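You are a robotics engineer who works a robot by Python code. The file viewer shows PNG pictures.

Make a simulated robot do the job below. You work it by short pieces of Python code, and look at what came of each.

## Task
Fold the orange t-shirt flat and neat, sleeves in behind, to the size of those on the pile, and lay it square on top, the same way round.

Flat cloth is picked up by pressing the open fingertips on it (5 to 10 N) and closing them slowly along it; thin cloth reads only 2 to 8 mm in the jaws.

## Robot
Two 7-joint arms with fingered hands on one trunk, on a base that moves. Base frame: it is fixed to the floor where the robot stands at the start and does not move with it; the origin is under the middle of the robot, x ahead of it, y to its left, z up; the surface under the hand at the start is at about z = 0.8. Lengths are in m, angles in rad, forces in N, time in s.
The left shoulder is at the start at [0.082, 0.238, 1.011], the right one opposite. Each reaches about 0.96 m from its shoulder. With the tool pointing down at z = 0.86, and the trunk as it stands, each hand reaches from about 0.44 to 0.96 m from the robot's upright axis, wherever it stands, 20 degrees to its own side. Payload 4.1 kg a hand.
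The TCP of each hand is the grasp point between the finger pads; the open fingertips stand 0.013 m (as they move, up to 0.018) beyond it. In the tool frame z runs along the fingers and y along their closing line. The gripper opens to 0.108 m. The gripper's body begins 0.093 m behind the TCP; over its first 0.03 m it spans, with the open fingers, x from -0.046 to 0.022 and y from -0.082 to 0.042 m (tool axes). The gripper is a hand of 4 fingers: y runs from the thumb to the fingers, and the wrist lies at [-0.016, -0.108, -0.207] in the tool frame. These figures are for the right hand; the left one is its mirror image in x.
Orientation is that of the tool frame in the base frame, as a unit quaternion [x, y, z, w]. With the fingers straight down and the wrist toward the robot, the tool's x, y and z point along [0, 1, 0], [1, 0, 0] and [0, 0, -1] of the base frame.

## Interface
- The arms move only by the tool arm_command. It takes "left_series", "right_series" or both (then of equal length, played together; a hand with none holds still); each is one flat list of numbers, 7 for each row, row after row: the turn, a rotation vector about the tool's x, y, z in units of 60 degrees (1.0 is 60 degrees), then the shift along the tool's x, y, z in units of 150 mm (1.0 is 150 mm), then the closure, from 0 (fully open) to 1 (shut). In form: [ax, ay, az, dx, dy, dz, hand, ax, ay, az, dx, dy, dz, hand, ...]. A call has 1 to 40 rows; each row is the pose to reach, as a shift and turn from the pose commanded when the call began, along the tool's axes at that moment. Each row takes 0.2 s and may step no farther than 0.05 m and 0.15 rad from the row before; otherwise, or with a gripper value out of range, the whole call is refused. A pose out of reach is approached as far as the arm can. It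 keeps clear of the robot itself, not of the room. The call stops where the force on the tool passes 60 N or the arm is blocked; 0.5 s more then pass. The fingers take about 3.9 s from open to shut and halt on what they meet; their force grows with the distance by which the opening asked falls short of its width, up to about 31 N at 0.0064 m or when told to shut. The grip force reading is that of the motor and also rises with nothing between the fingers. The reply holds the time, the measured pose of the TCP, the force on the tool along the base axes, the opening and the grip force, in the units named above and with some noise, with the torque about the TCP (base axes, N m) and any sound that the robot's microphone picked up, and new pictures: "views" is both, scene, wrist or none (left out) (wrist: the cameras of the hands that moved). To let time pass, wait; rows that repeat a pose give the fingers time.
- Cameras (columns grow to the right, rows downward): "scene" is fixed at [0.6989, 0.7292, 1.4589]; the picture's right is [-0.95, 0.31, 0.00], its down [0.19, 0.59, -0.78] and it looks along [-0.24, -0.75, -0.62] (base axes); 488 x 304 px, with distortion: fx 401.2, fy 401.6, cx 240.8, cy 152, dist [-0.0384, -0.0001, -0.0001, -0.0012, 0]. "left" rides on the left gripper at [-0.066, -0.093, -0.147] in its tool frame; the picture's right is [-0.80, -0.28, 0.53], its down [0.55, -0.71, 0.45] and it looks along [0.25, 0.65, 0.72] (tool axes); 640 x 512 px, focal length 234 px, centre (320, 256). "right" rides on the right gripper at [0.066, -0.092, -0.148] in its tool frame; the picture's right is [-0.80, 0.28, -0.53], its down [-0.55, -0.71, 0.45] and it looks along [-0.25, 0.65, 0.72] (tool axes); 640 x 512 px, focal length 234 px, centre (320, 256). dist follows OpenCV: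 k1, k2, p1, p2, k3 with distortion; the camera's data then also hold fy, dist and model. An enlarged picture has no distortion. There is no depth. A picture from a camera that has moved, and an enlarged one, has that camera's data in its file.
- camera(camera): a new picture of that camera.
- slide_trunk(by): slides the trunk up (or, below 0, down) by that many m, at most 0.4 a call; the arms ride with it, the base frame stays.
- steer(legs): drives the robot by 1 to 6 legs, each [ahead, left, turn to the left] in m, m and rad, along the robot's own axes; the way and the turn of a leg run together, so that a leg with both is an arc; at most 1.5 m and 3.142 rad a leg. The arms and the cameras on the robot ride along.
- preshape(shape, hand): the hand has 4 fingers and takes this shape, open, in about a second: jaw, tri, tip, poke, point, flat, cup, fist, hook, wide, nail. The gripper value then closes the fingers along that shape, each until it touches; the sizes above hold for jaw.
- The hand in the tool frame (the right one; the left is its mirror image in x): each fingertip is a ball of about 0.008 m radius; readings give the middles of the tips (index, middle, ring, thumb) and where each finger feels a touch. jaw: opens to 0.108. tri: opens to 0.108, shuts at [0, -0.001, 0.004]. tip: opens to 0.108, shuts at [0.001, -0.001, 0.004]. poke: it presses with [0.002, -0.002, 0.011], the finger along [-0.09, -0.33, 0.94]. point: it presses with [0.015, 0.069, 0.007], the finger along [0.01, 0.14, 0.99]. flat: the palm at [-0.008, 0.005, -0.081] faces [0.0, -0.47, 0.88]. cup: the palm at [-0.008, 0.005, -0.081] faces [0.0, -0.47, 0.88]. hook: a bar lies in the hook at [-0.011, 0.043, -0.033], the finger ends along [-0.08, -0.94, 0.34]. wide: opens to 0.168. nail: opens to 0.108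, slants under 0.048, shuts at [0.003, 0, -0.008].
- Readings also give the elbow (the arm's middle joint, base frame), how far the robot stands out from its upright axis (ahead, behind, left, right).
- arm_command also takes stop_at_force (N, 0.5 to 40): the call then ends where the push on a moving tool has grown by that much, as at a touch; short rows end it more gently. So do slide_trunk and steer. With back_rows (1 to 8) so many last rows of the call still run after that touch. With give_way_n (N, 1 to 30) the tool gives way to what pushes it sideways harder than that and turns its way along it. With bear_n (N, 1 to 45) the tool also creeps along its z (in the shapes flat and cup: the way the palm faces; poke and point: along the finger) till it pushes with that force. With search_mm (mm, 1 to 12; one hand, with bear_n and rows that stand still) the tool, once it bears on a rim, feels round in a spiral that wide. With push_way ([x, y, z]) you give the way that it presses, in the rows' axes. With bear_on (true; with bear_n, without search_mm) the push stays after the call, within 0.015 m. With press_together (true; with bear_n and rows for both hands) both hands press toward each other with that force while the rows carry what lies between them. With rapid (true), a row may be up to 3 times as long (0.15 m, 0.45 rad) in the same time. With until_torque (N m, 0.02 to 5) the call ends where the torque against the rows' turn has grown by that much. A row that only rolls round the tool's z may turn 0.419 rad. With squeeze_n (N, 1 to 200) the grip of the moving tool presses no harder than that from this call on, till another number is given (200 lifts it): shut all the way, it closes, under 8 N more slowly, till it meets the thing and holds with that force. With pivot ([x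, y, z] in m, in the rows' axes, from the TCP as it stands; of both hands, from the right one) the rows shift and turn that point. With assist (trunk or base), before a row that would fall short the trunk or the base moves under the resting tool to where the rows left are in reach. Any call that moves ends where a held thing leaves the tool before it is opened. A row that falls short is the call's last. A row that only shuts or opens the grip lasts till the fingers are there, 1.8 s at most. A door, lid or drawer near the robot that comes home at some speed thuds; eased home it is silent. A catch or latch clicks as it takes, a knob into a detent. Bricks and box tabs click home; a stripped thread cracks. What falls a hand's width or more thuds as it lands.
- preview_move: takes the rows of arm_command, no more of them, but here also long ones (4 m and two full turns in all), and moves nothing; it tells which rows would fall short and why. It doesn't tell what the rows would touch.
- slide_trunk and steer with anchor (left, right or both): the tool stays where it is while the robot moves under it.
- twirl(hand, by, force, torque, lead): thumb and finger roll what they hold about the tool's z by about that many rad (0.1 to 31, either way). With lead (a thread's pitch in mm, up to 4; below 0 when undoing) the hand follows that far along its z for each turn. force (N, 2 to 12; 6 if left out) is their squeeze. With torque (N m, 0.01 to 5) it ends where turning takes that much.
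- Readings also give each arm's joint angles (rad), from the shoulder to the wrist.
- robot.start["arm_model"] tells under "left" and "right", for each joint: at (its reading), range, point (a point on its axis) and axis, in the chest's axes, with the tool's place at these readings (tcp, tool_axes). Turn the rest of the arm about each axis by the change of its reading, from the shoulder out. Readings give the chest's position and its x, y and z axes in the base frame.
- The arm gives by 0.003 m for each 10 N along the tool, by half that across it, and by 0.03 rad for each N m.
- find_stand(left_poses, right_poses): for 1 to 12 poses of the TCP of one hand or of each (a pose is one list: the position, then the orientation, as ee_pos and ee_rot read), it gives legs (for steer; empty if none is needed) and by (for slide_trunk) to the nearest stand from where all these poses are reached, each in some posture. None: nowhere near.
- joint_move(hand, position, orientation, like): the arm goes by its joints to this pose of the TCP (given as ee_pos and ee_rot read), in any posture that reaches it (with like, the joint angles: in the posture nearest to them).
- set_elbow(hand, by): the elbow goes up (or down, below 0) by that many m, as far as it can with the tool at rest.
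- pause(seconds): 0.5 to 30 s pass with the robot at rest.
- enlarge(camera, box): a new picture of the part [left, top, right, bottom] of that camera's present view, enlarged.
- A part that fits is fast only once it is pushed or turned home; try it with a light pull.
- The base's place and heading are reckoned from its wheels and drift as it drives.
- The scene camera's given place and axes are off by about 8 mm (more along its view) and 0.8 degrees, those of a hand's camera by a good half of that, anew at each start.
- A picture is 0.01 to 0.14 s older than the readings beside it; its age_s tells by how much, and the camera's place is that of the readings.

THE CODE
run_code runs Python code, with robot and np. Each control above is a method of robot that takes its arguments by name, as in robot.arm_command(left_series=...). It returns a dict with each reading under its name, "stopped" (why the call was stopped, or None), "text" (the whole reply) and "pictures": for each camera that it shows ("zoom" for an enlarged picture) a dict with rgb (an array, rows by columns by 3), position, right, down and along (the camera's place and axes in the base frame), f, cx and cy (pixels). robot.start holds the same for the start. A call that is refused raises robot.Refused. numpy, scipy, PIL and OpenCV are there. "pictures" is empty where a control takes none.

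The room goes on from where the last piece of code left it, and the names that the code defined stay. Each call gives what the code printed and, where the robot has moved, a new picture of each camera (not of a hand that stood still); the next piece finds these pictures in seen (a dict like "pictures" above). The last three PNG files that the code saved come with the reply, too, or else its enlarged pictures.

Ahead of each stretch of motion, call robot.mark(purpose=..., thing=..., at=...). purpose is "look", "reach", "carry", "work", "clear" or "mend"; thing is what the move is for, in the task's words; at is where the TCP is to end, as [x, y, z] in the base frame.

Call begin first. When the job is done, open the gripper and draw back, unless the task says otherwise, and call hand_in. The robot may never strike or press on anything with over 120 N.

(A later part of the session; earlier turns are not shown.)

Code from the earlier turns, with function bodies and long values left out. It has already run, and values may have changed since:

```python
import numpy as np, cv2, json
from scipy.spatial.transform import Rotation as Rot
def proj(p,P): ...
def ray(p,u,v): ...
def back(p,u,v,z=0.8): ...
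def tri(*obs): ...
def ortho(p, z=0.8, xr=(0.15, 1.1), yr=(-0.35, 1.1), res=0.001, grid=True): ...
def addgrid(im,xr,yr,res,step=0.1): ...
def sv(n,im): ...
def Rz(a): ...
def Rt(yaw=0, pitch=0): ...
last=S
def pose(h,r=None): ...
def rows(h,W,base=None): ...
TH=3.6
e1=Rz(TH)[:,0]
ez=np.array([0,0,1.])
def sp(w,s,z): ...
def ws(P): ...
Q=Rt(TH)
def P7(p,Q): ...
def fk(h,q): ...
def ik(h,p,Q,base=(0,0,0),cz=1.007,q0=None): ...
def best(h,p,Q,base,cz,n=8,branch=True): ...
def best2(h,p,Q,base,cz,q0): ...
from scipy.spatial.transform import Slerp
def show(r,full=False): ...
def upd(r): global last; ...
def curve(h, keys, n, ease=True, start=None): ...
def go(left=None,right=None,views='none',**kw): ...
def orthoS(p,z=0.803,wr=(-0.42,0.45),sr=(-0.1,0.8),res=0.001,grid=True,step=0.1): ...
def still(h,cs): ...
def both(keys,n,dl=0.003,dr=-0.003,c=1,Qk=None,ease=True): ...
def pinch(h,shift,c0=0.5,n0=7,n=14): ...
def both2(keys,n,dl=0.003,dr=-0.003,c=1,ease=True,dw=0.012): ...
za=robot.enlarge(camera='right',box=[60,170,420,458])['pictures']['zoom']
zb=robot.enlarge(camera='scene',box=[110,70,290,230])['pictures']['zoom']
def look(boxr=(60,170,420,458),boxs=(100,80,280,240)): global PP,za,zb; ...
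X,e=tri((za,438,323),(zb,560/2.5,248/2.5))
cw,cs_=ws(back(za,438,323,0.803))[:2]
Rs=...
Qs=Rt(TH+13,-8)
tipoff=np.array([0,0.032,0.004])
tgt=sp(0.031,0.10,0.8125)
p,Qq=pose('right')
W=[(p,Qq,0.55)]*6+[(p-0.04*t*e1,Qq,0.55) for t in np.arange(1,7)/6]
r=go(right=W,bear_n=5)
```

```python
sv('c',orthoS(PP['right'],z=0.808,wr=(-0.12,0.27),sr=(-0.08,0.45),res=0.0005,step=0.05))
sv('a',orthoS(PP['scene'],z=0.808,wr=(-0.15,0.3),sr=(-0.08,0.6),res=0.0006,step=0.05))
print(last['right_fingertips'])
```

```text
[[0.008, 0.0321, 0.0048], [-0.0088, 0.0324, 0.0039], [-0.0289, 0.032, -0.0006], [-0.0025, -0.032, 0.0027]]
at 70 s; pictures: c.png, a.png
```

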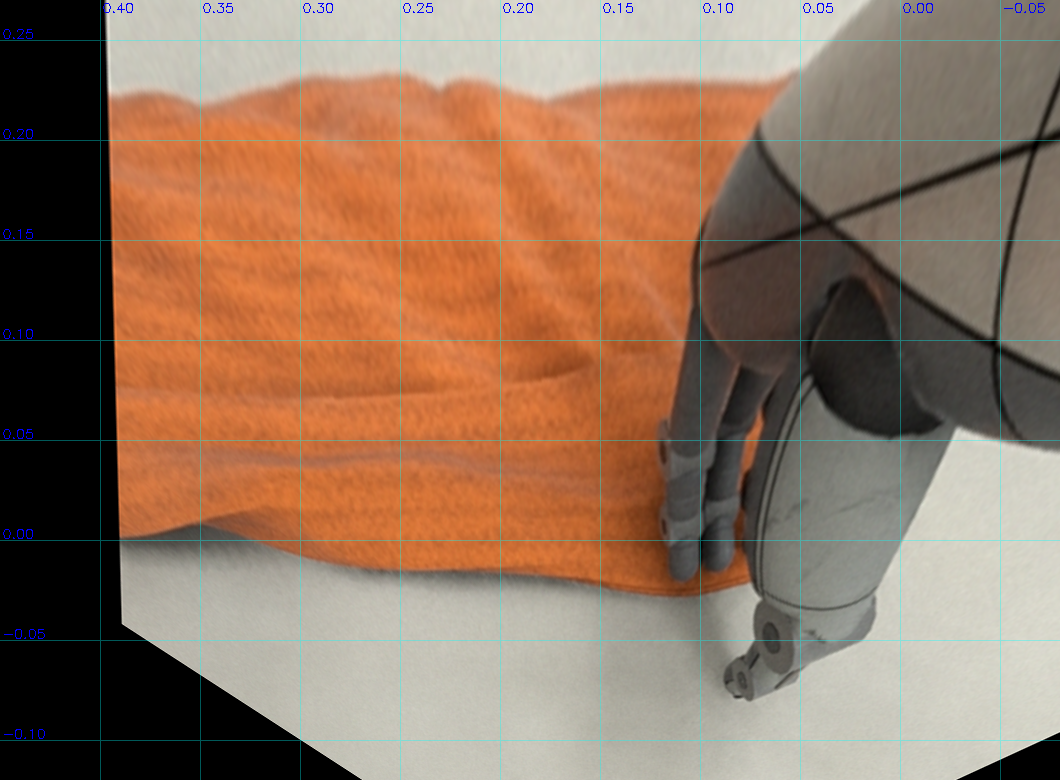

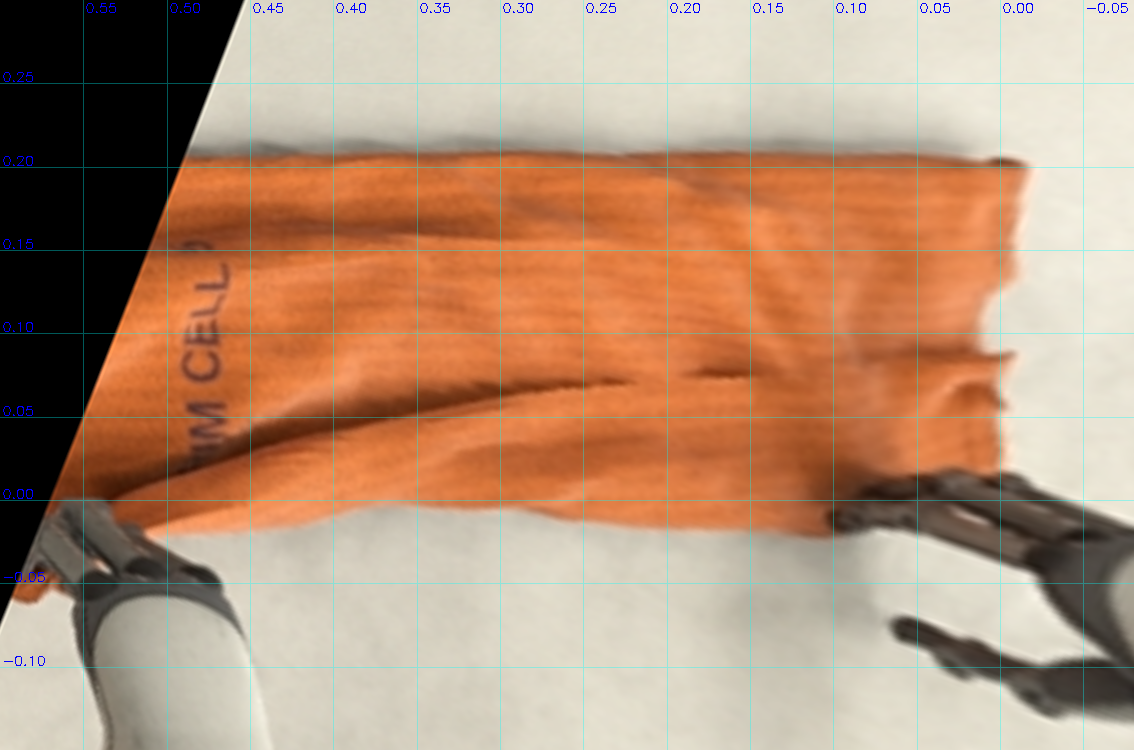

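```python
Qe=Rt(TH+15,0)
p,_=pose('right')
r=go(right=curve('right',[(sp(-0.03,0.078,0.842),Rt(TH+14,-4),0.66,0.45),(sp(-0.015,0.054,0.835),Qe,0.72,0.7),(sp(-0.015,0.054,0.8185),Qe,0.72,1)],9,ease=False));show(r)
look((200,200,420,376))
```

```text
stopped: None t 74.8
left [0.493 0.423 0.898] ws [-0.01   0.612  0.898] F [-0.3, 1.6, -0.5] w 0.0095 gf 31.3 q [1.112, 1.789, -1.079, 2.279, 1.222, -1.014, 1.047]
right [ 0.522 -0.134  0.818] ws [-0.015  0.054  0.818] F [1.1, 1.0, 2.0] w 0.0319 gf 0.0 q [1.311, 1.096, -1.11, 1.957, -1.998, 1.18, -2.246]
at 75 s; pictures: scene, right, a.png, b.png
```

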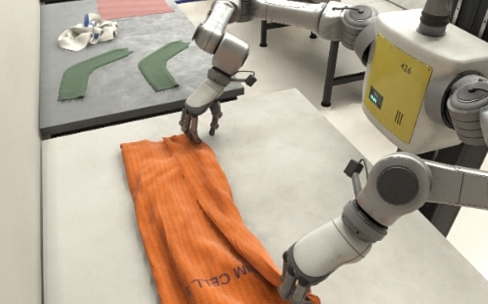

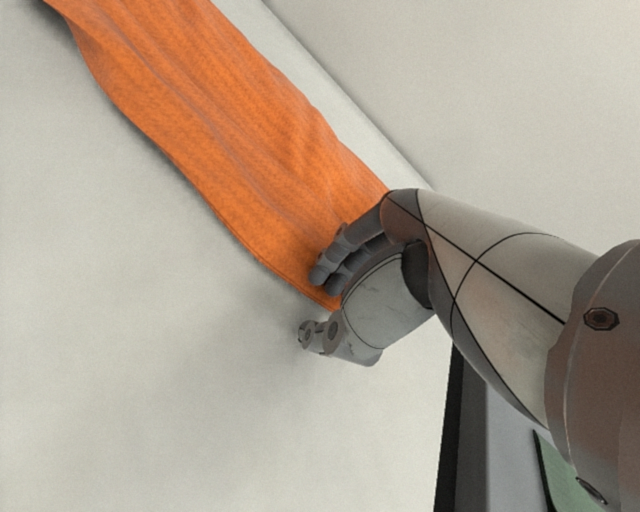

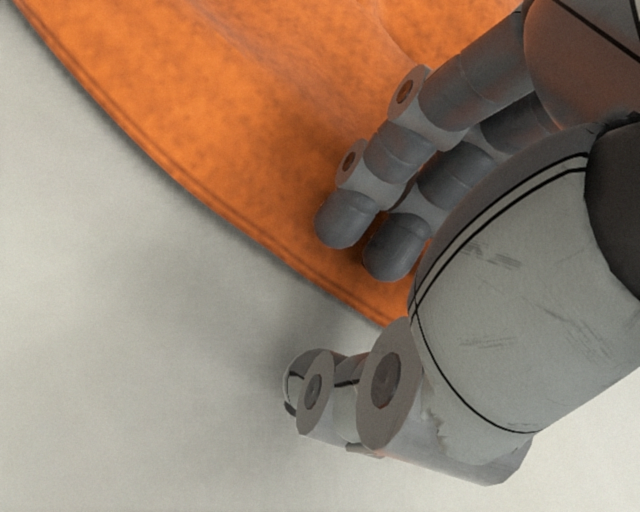

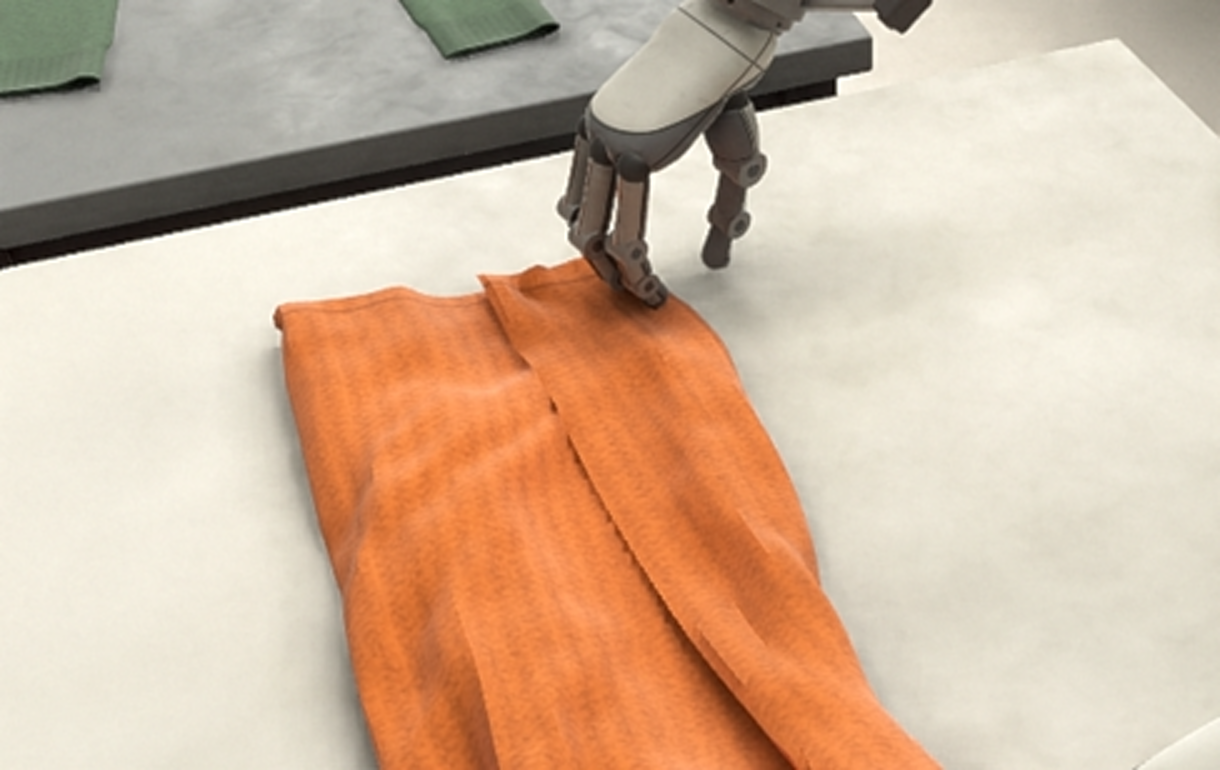

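```python
r=go(right=pinch('right',np.zeros(3),c0=0.72,n0=6,n=8),bear_n=6);show(r)
p,Qq=pose('right')
r=go(right=curve('right',[(p+0.045*ez+0.01*e1,Qq,1,1)],4));show(r)
look((200,200,420,376))
```

```text
stopped: stopped in row 16 (right hand): the held thing left the tool; the commanded pose is now the measured one t 82.8
left [0.493 0.423 0.897] ws [-0.01   0.612  0.897] F [-0.4, 2.3, -0.2] w 0.0095 gf 31.4 q [1.112, 1.789, -1.079, 2.279, 1.222, -1.014, 1.047]
right [ 0.523 -0.134  0.815] ws [-0.015  0.054  0.815] F [0.8, -1.0, 4.8] w 0.0 gf 0.1 q [1.304, 1.096, -1.11, 1.958, -2.009, 1.171, -2.243]
stopped: None t 84.2
left [0.493 0.423 0.897] ws [-0.01   0.612  0.897] F [-0.3, 2.2, -0.3] w 0.0095 gf 31.0 q [1.114, 1.791, -1.079, 2.279, 1.222, -1.014, 1.047]
right [ 0.532 -0.132  0.859] ws [-0.005  0.055  0.859] F [0.9, 0.5, -0.4] w 0.0 gf 3.0 q [1.37, 1.103, -1.079, 1.911, -1.918, 1.215, -2.3]
at 84 s; pictures: scene, right, a.png, b.png
```

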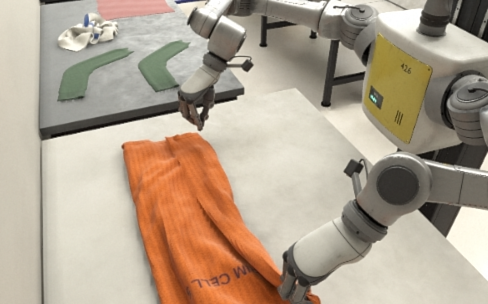

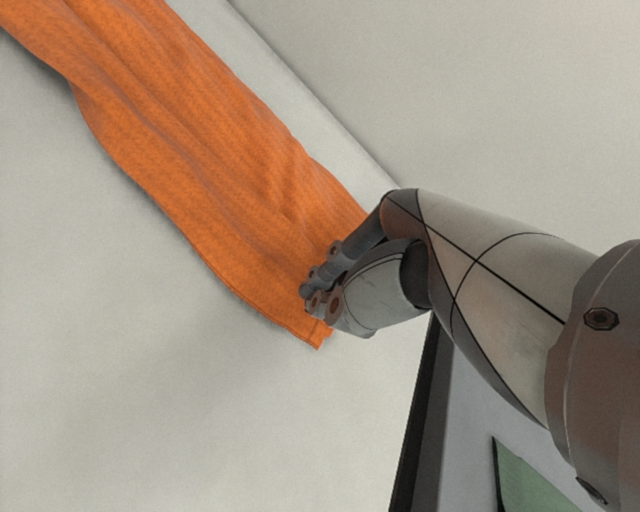

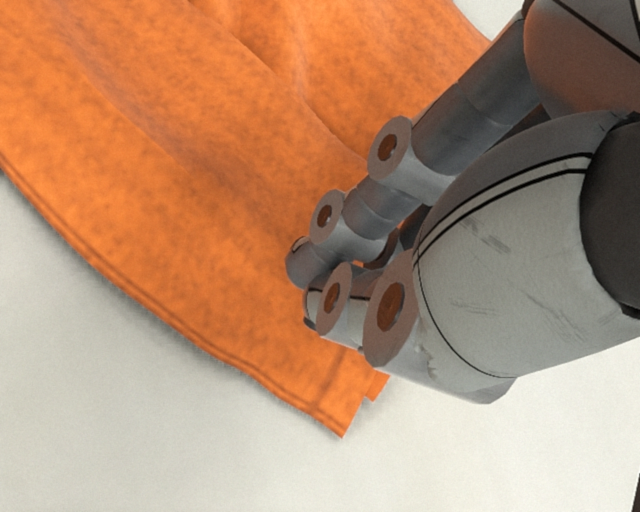

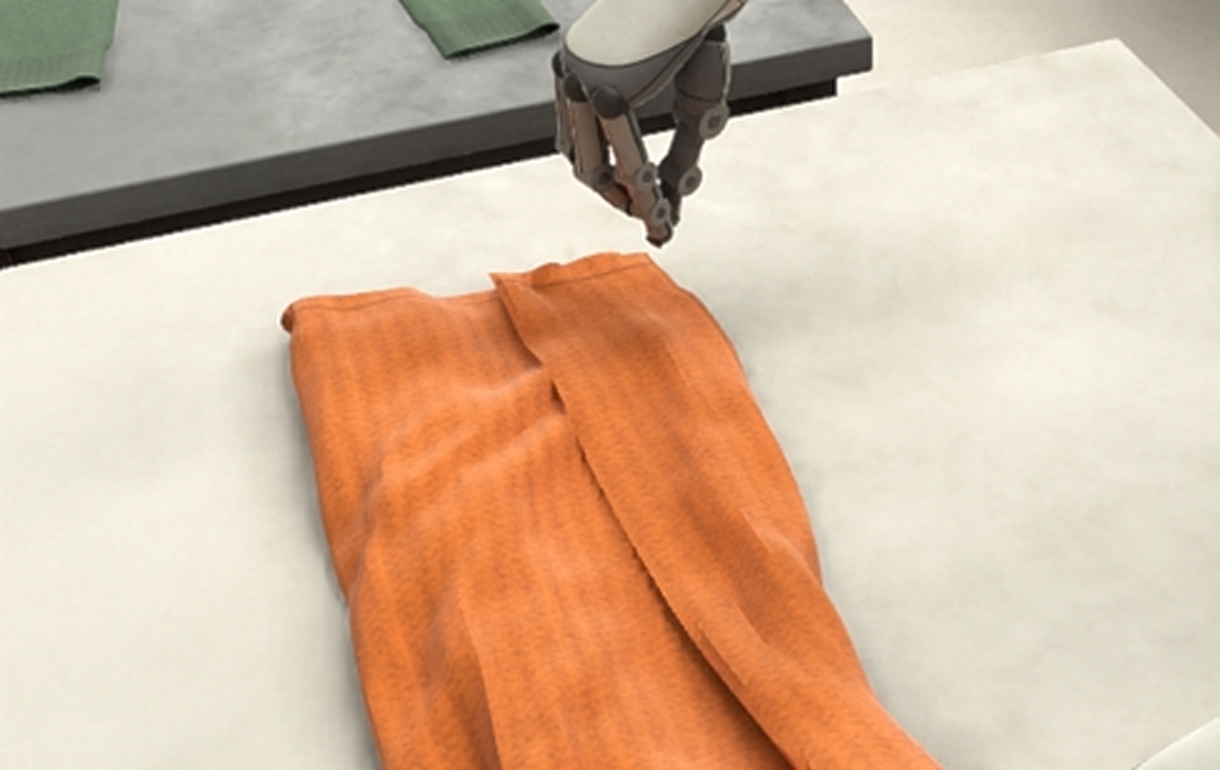

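```python
sv('c',orthoS(PP['right'],z=0.808,wr=(-0.12,0.27),sr=(-0.08,0.45),res=0.0005,step=0.05))
sv('a',orthoS(PP['scene'],z=0.808,wr=(-0.15,0.3),sr=(-0.08,0.6),res=0.0006,step=0.05))
zz=robot.enlarge(camera='right',box=[100,100,380,360])['pictures']['zoom']
im=orthoS(zz,z=0.81,wr=(-0.07,0.15),sr=(-0.03,0.3),res=0.0003,grid=False).astype(float)
g=im[...,0]; g=np.clip((g-150)*2.6,0,255).astype(np.uint8)
sv('b',addgrid(np.dstack([g]*3),(-0.07,0.15),(-0.03,0.3),0.0003,0.05))
```

```text
at 84 s; pictures: c.png, a.png, b.png
```

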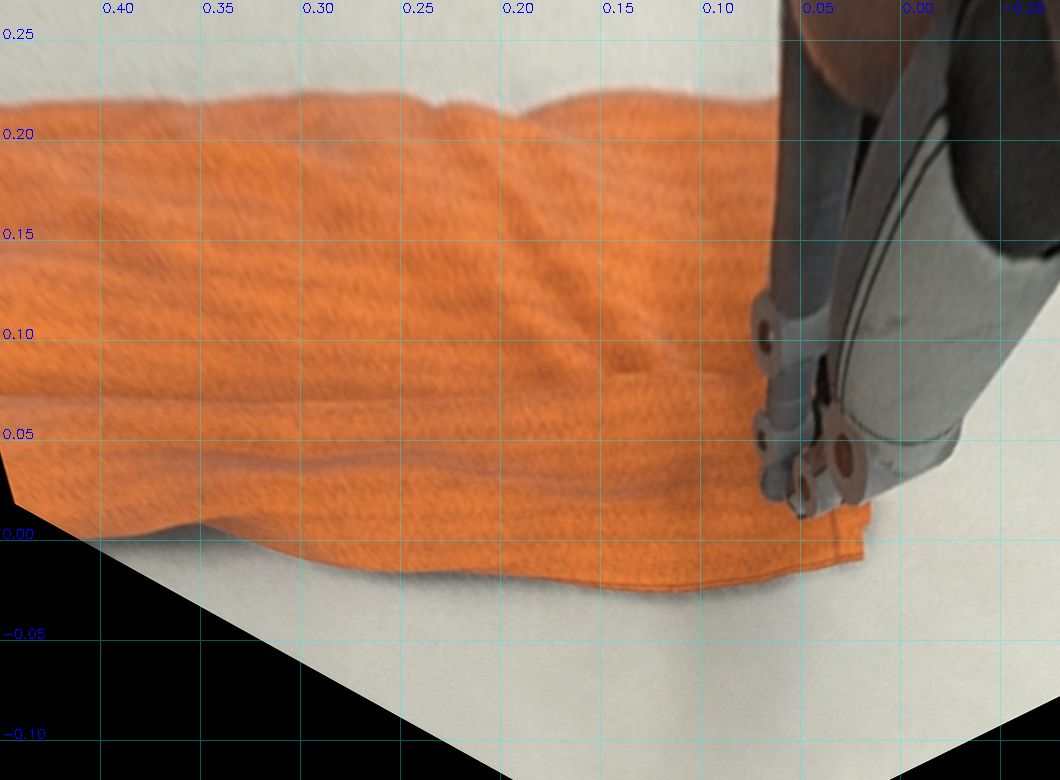

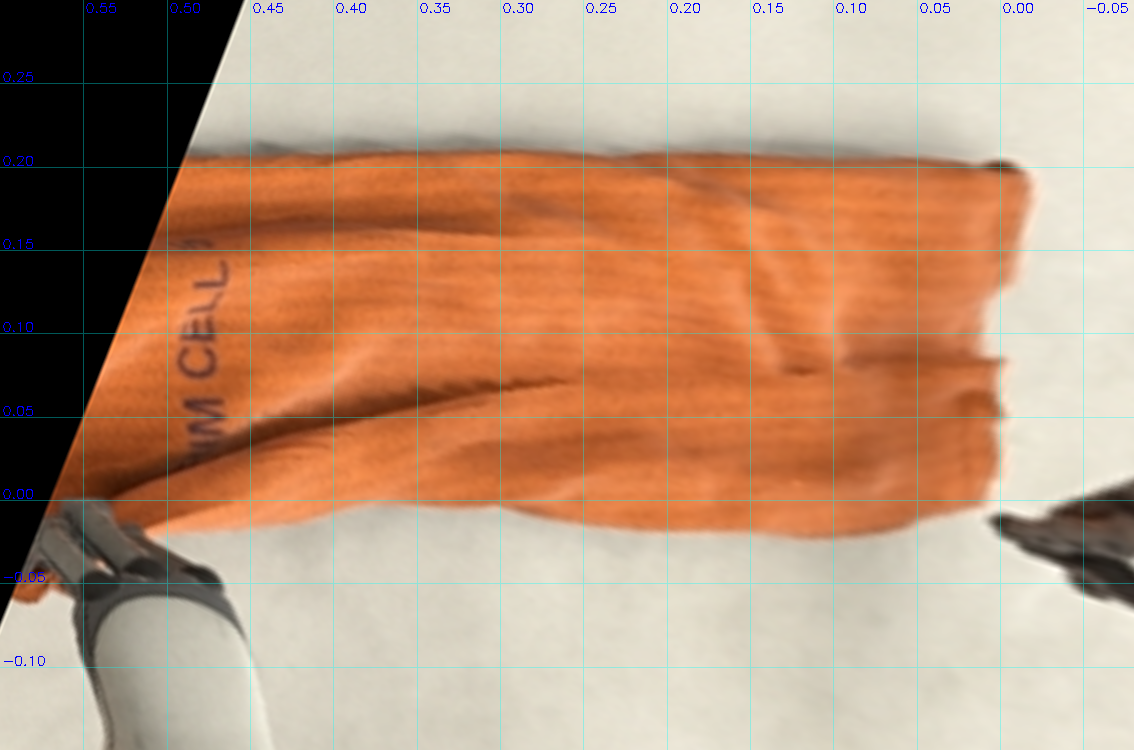

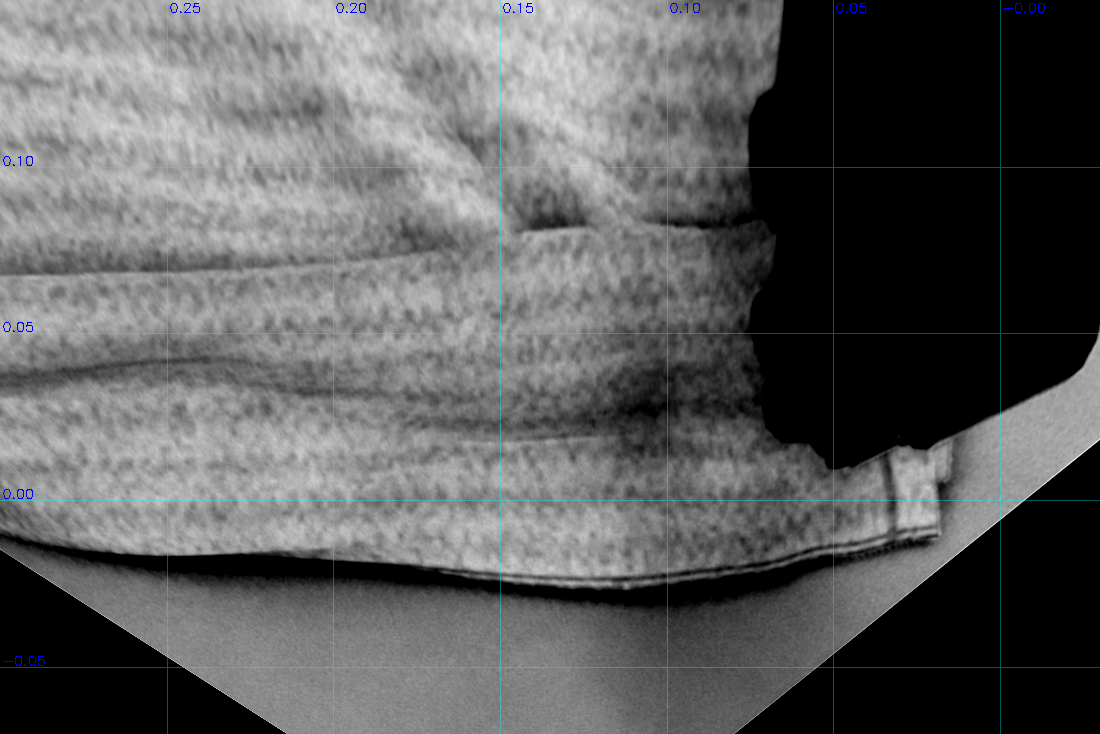

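```python
Qp=Rt(TH+3,22); th_off=np.array([-0.002,-0.028,0.003])
p=sp(-0.015,0.105,0.8135)-Qp@th_off
print(ws(p))
r=go(right=curve('right',[(p+0.03*ez,Qp,0.63,0.72),(p,Qp,0.63,1)],11));show(r);print(r['right_fingertips'],r['right_elbow'])
look((200,220,420,396))
```

```text
[0.01  0.108 0.827]
stopped: None t 87.2
left [0.493 0.423 0.897] ws [-0.01   0.612  0.897] F [-0.3, 2.3, -0.2] w 0.0095 gf 31.0 q [1.114, 1.789, -1.079, 2.281, 1.22, -1.014, 1.047]
right [ 0.544 -0.078  0.826] ws [0.01  0.108 0.826] F [1.7, -0.8, -0.1] w 0.0378 gf 0.1 q [1.323, 0.929, -1.133, 2.159, -2.571, 1.426, -1.716]
[[0.009, 0.028, 0.0039], [-0.009, 0.0271, 0.0036], [-0.0279, 0.0279, 0.0003], [-0.0021, -0.0279, 0.0032]] [0.342, -0.448, 1.018]
at 87 s; pictures: scene, right, a.png, b.png
```

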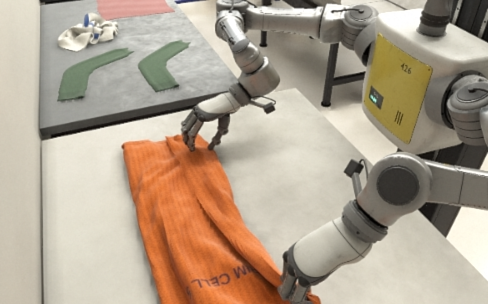

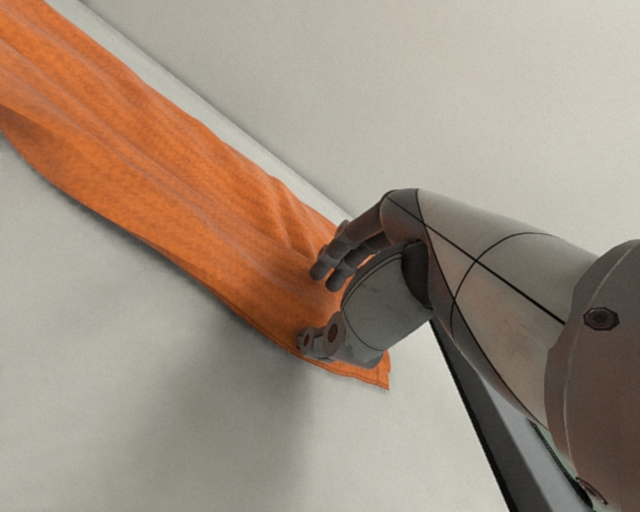

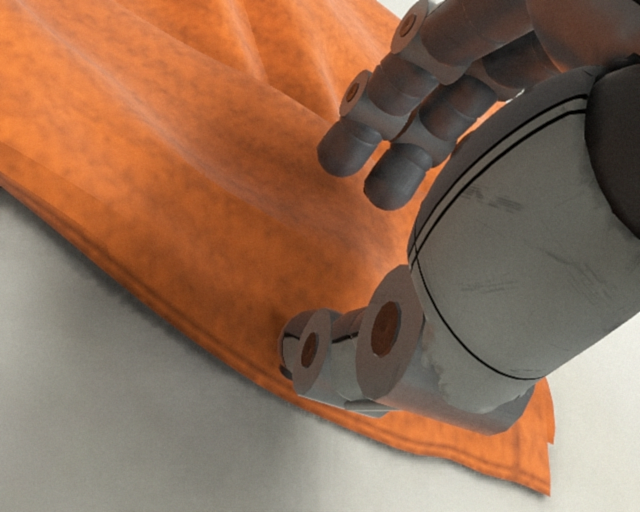

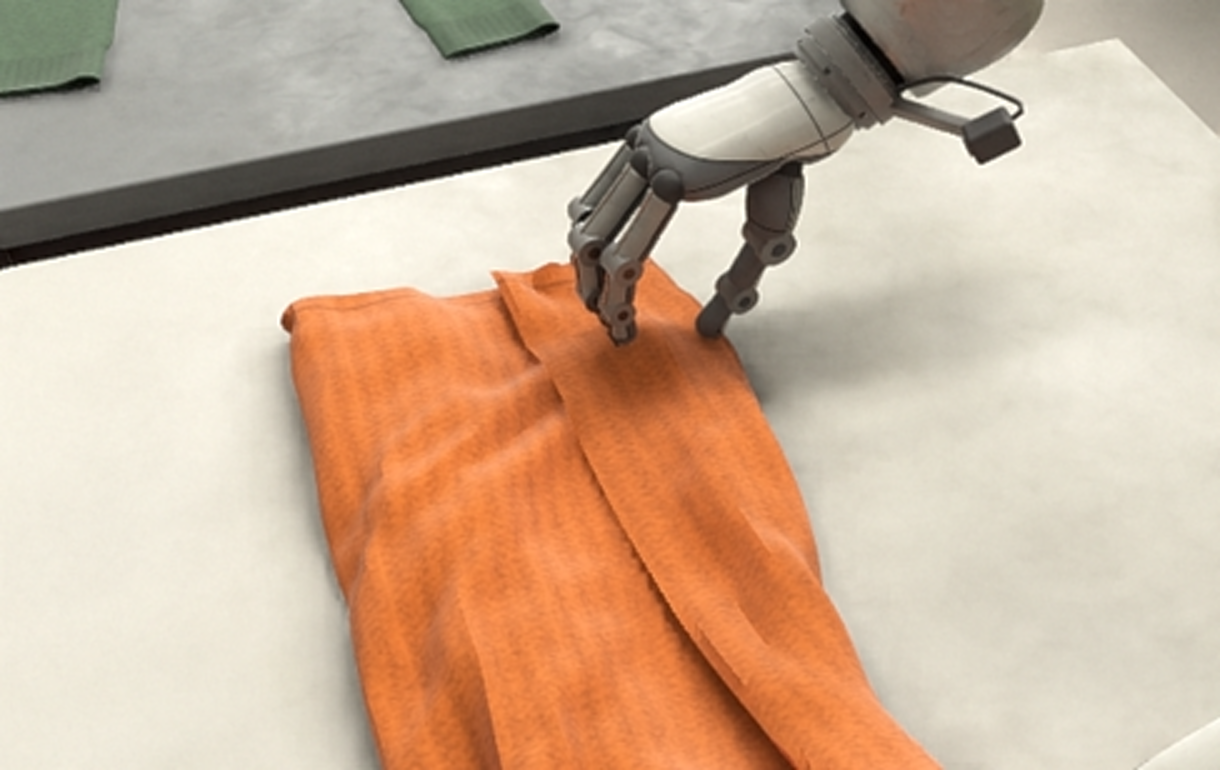

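```python
p,Qq=pose('right')
r=robot.preview_move(right_series=rows('right',[(p-0.04*e1,Qq,0.63),(p-0.08*e1,Qq,0.63),(sp(-0.07,0.105,0.815),Q,0.63),(sp(0.05,0.105,1.0),Q,0.63),(sp(-0.1,0.105,0.88),Q,0.63),(sp(-0.15,0.105,0.83),Q,0.63),(sp(-0.19,0.105,0.83),Q,0.63),(sp(-0.08,0.03,0.815),Q,0.63),(sp(0.18,0.03,1.07),Q,0.63)]))
print(r['text'])
```

```text
every row is in reach
right fingertips at the last pose, as now bent (base frame): [[0.745, -0.136, 1.067], [0.745, -0.154, 1.067], [0.747, -0.173, 1.071], [0.69, -0.151, 1.068]]
at 87 s; pictures: scene
```

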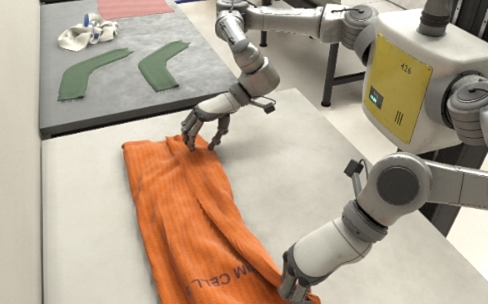

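```python
p,Qq=pose('right')
W=[(p,Qq,0.63)]*5+[(p+t*(-0.07*e1),Qq,0.63) for t in np.arange(1,9)/8]
r=go(right=W,bear_n=5,push_way=[float(x) for x in Qq.T@(-ez)]);show(r)
look((100,170,420,426))
sv('c',orthoS(PP['scene'],z=0.808,wr=(-0.2,0.3),sr=(-0.08,0.6),res=0.0006,step=0.05))
```

```text
stopped: None t 90.4
left [0.493 0.424 0.897] ws [-0.01   0.612  0.897] F [0.1, 2.1, -0.1] w 0.0095 gf 31.2 q [1.112, 1.789, -1.079, 2.279, 1.22, -1.014, 1.047]
right [ 0.475 -0.082  0.825] ws [-0.059  0.109  0.825] F [4.7, 1.8, 6.8] w 0.0389 gf 0.0 q [1.314, 0.935, -1.127, 2.37, -2.58, 1.599, -1.607]
at 91 s; pictures: scene, right, a.png, b.png, c.png
```

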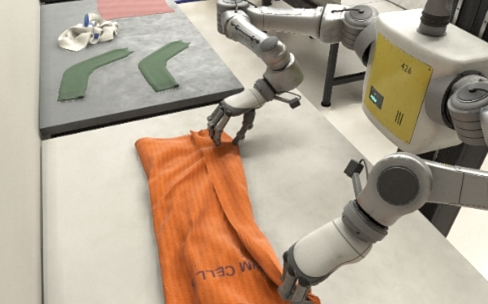

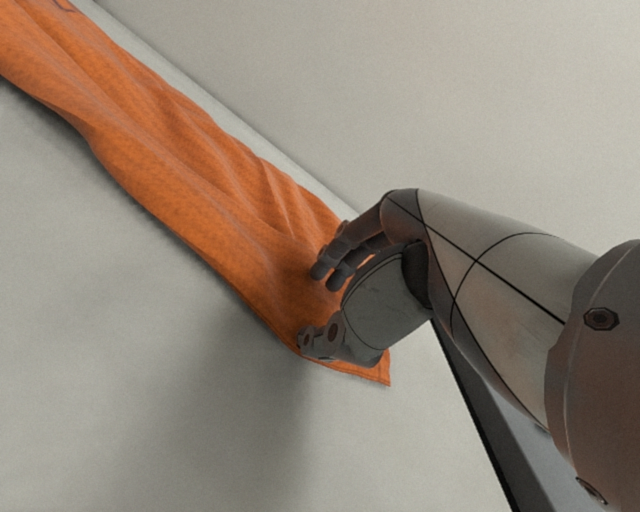

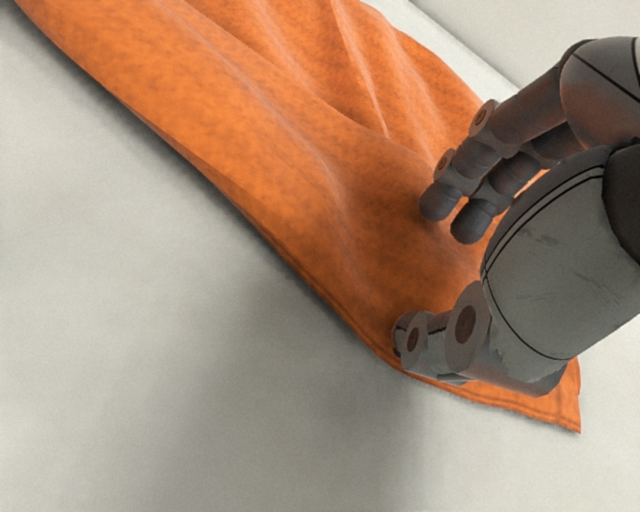

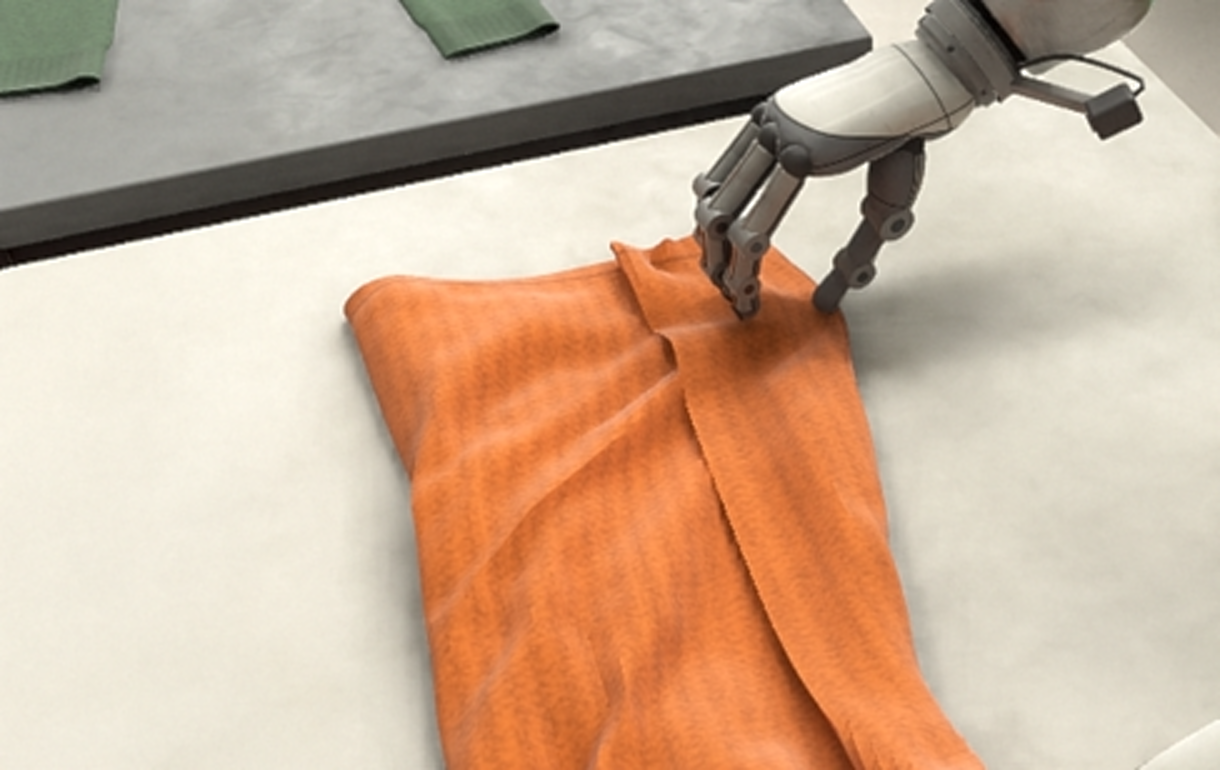

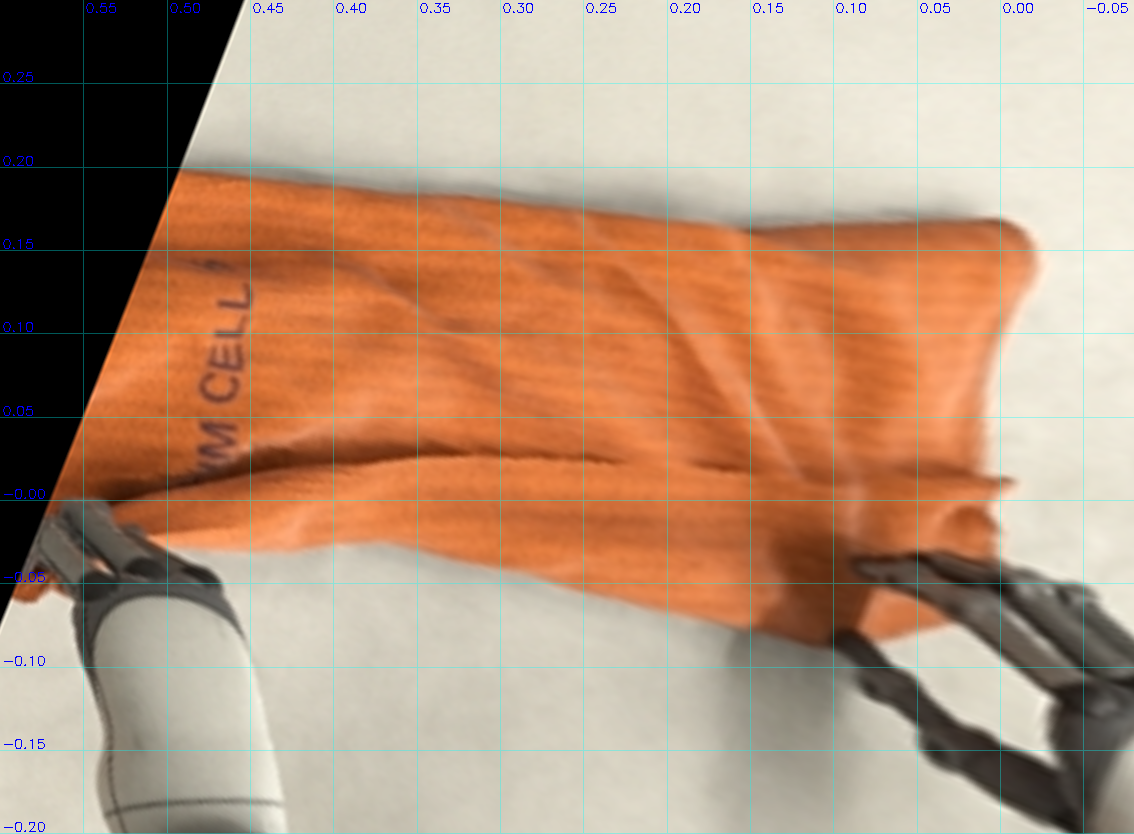

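```python
p,Qq=pose('right'); T=p+Qq@np.array(last['right_fingertips'][3]); print(ws(T),last['right_fingertips'])
T=T+np.array([0,0,0.001])
Qd=Rt(TH+45,1); Sl=Slerp([0,1],Rot.from_matrix([Qq,Qd])); W=[]
o0=np.array(last['right_fingertips'][3]); o1=np.array([-0.003,-0.0335,0.003])
for t in np.arange(1,11)/10:
    Qi=Sl(t).as_matrix(); W.append((T-Qi@(o0+(o1-o0)*t),Qi,0.63-0.10*t))
print(ws(W[-1][0]))
print(robot.preview_move(right_series=rows('right',W+[(sp(0.0,0.125,0.95),Qd,1),(sp(0.19,0.125,1.14),Qd,1),(sp(-0.12,0.125,0.83),Qd,1)]))['text'])
```

```text
[-0.083  0.106  0.812] [[0.009, 0.028, 0.0039], [-0.009, 0.0271, 0.0036], [-0.0279, 0.0279, 0.0003], [-0.002, -0.0263, 0.003]]
[-0.061  0.131  0.817]
right hand would fall short: row 12, 13 (row 12: joint 7 at its end (1 is at the shoulder); short by 0.232 m and 0.0 rad; another posture of the arm reaches the last pose; with assist the robot looks for a place from which the rows are in reach)
right fingertips at the last pose, as now bent (base frame): [[0.424, -0.043, 0.823], [0.437, -0.056, 0.824], [0.452, -0.068, 0.828], [0.395, -0.093, 0.823]]
at 94 s; pictures: scene
```

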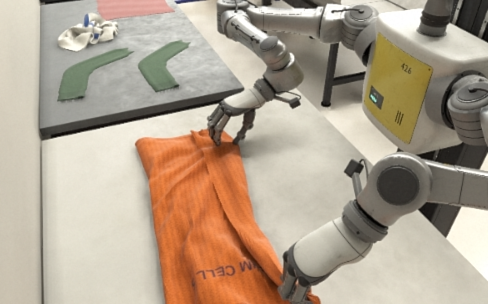

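```python
Qa=Rt(TH,20)
t_=robot.preview_move(right_series=rows('right',W+[(sp(-0.03,0.125,0.87),Rt(TH+35,3),1),(sp(0.05,0.125,0.98),Rt(TH+15,12),1),(sp(0.2,0.125,1.14),Qa,1),(sp(0.05,0.125,0.98),Rt(TH+15,12),1),(sp(-0.13,0.125,0.83),Rt(TH+35,3),1)]))['text'];print(t_)
if 'every row' in t_:
    r=go(right=W);show(r)
    look((160,190,420,398))
```

```text
every row is in reach
right fingertips at the last pose, as now bent (base frame): [[0.419, -0.046, 0.824], [0.43, -0.061, 0.824], [0.442, -0.075, 0.829], [0.382, -0.09, 0.823]]
stopped: None t 99.0
left [0.493 0.423 0.897] ws [-0.01   0.612  0.897] F [-0.3, 2.5, -0.8] w 0.0095 gf 30.9 q [1.112, 1.789, -1.079, 2.279, 1.22, -1.014, 1.047]
right [ 0.471 -0.06   0.816] ws [-0.061  0.131  0.816] F [1.7, -2.3, 4.5] w 0.0532 gf 8.1 q [1.393, 1.051, -1.243, 1.986, -1.806, 0.913, -2.662]
at 99 s; pictures: scene, right, a.png, b.png
```

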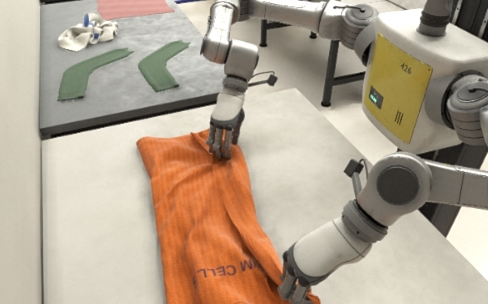

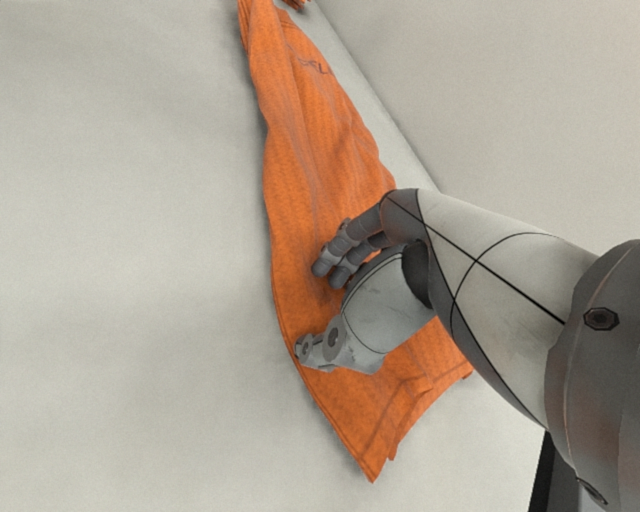

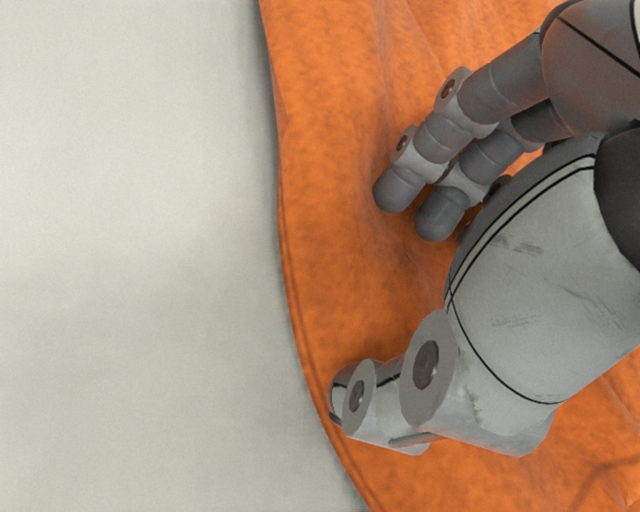

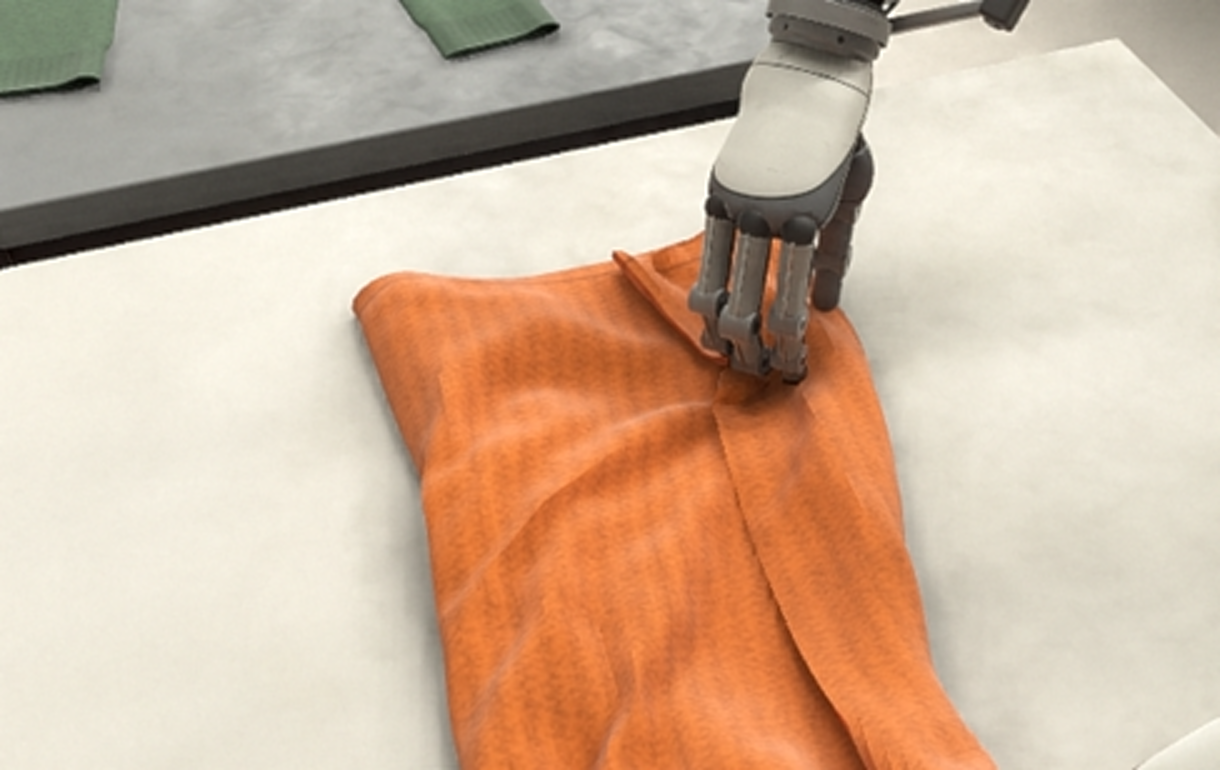

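```python
r=go(right=pinch('right',np.zeros(3),c0=0.53,n0=4,n=11),bear_n=7);show(r);print(r['right_fingertips'])
if r['stopped'] is None:
    p,Qq=pose('right')
    r=go(right=curve('right',[(p+0.075*ez+0.03*e1,Rt(TH+35,3),1,1)],6));show(r)
look((120,190,420,430),(110,70,290,230))
```

```text
stopped: None t 105.2
left [0.493 0.423 0.897] ws [-0.01   0.612  0.897] F [0.8, -0.5, -0.4] w 0.0095 gf 31.3 q [1.112, 1.789, -1.079, 2.279, 1.22, -1.014, 1.047]
right [ 0.472 -0.06   0.814] ws [-0.061  0.131  0.814] F [0.2, 0.9, 8.3] w 0.0034 gf 30.6 q [1.388, 1.047, -1.244, 1.979, -1.798, 0.911, -2.67]
[[0.0124, 0.0079, 0.0026], [-0.0114, 0.0073, 0.0019], [-0.0283, 0.0059, 0.0006], [0.0044, 0.0094, -0.0039]]
stopped: None t 107.1
left [0.493 0.423 0.897] ws [-0.01   0.612  0.897] F [-0.2, 0.4, -0.3] w 0.0095 gf 31.0 q [1.114, 1.791, -1.079, 2.281, 1.222, -1.014, 1.047]
right [ 0.501 -0.058  0.887] ws [-0.031  0.131  0.887] F [1.0, 0.7, -1.2] w 0.0 gf 31.0 q [1.511, 1.045, -1.187, 1.927, -1.777, 1.045, -2.512]
at 107 s; pictures: scene, right, a.png, b.png
```

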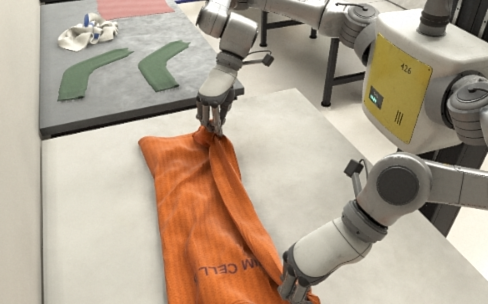

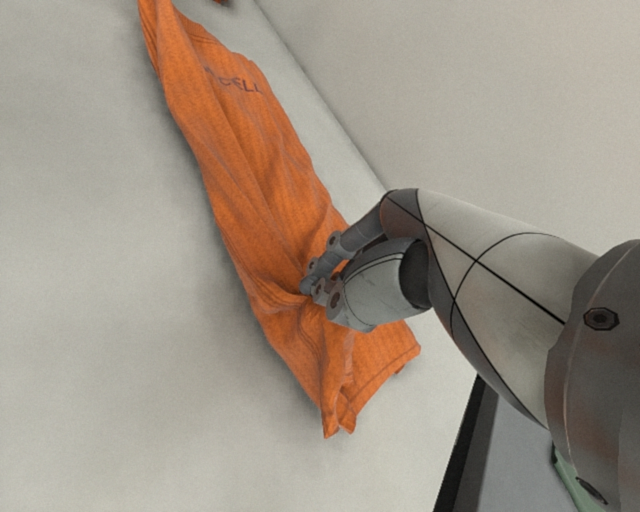

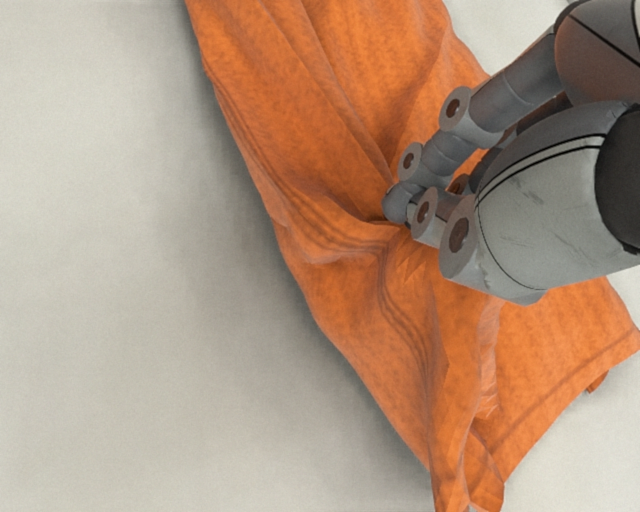

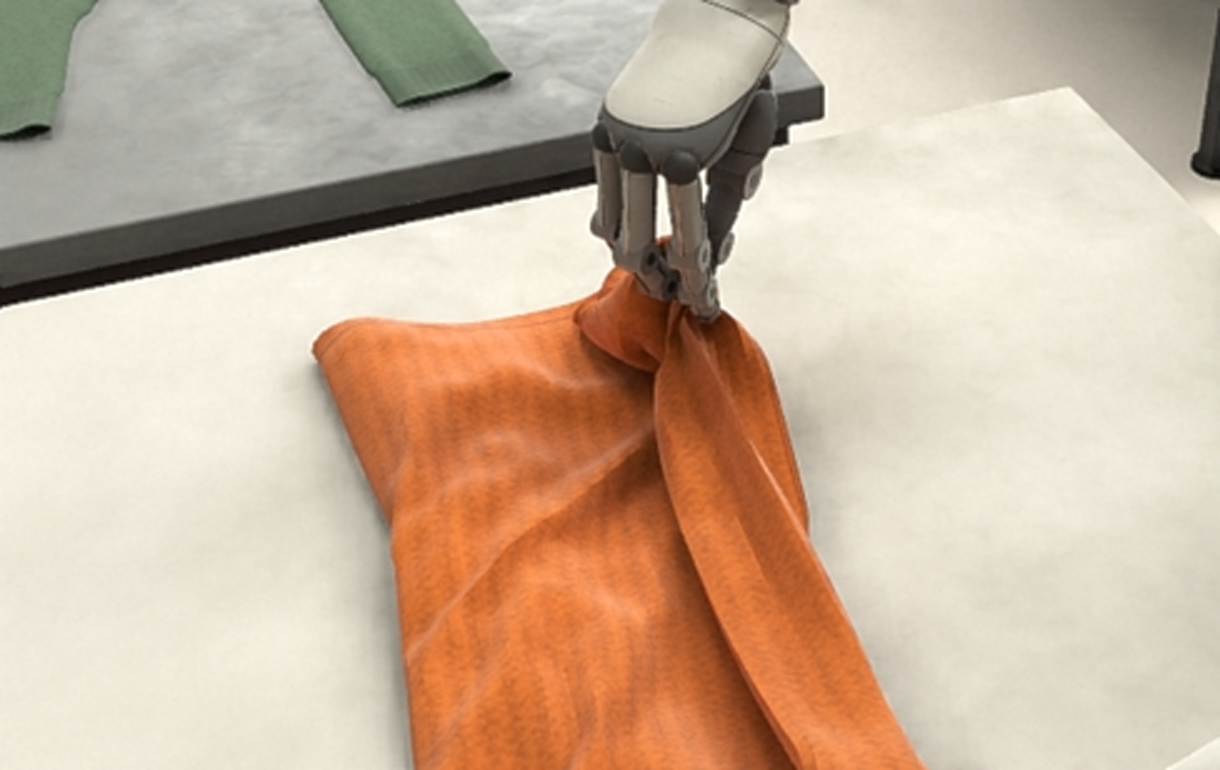

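```python
Ls=curve('left',[(sp(0.07,0.615,0.965),Q,1,0.45),(sp(0.185,0.617,1.06),Q,1,1)],15)
Rs=curve('right',[(sp(0.06,0.137,0.99),Rt(TH+15,12),1,0.45),(sp(0.195,0.142,1.13),Qa,1,1)],15)
r=go(Ls,Rs);show(r)
look((20,190,420,512),(70,10,310,240))
```

```text
stopped: None t 113.7
left [0.686 0.441 1.06 ] ws [0.185 0.617 1.06 ] F [-1.4, -0.2, -0.1] w 0.0095 gf 30.9 q [1.539, 1.255, -1.019, 1.377, 1.395, -1.393, 0.539]
right [ 0.728 -0.033  1.129] ws [0.196 0.142 1.129] F [0.2, -0.6, -1.7] w 0.0 gf 30.6 q [1.894, 0.717, -1.157, 1.096, -1.991, 1.236, -2.358]
at 114 s; pictures: scene, right, left, a.png, b.png
```

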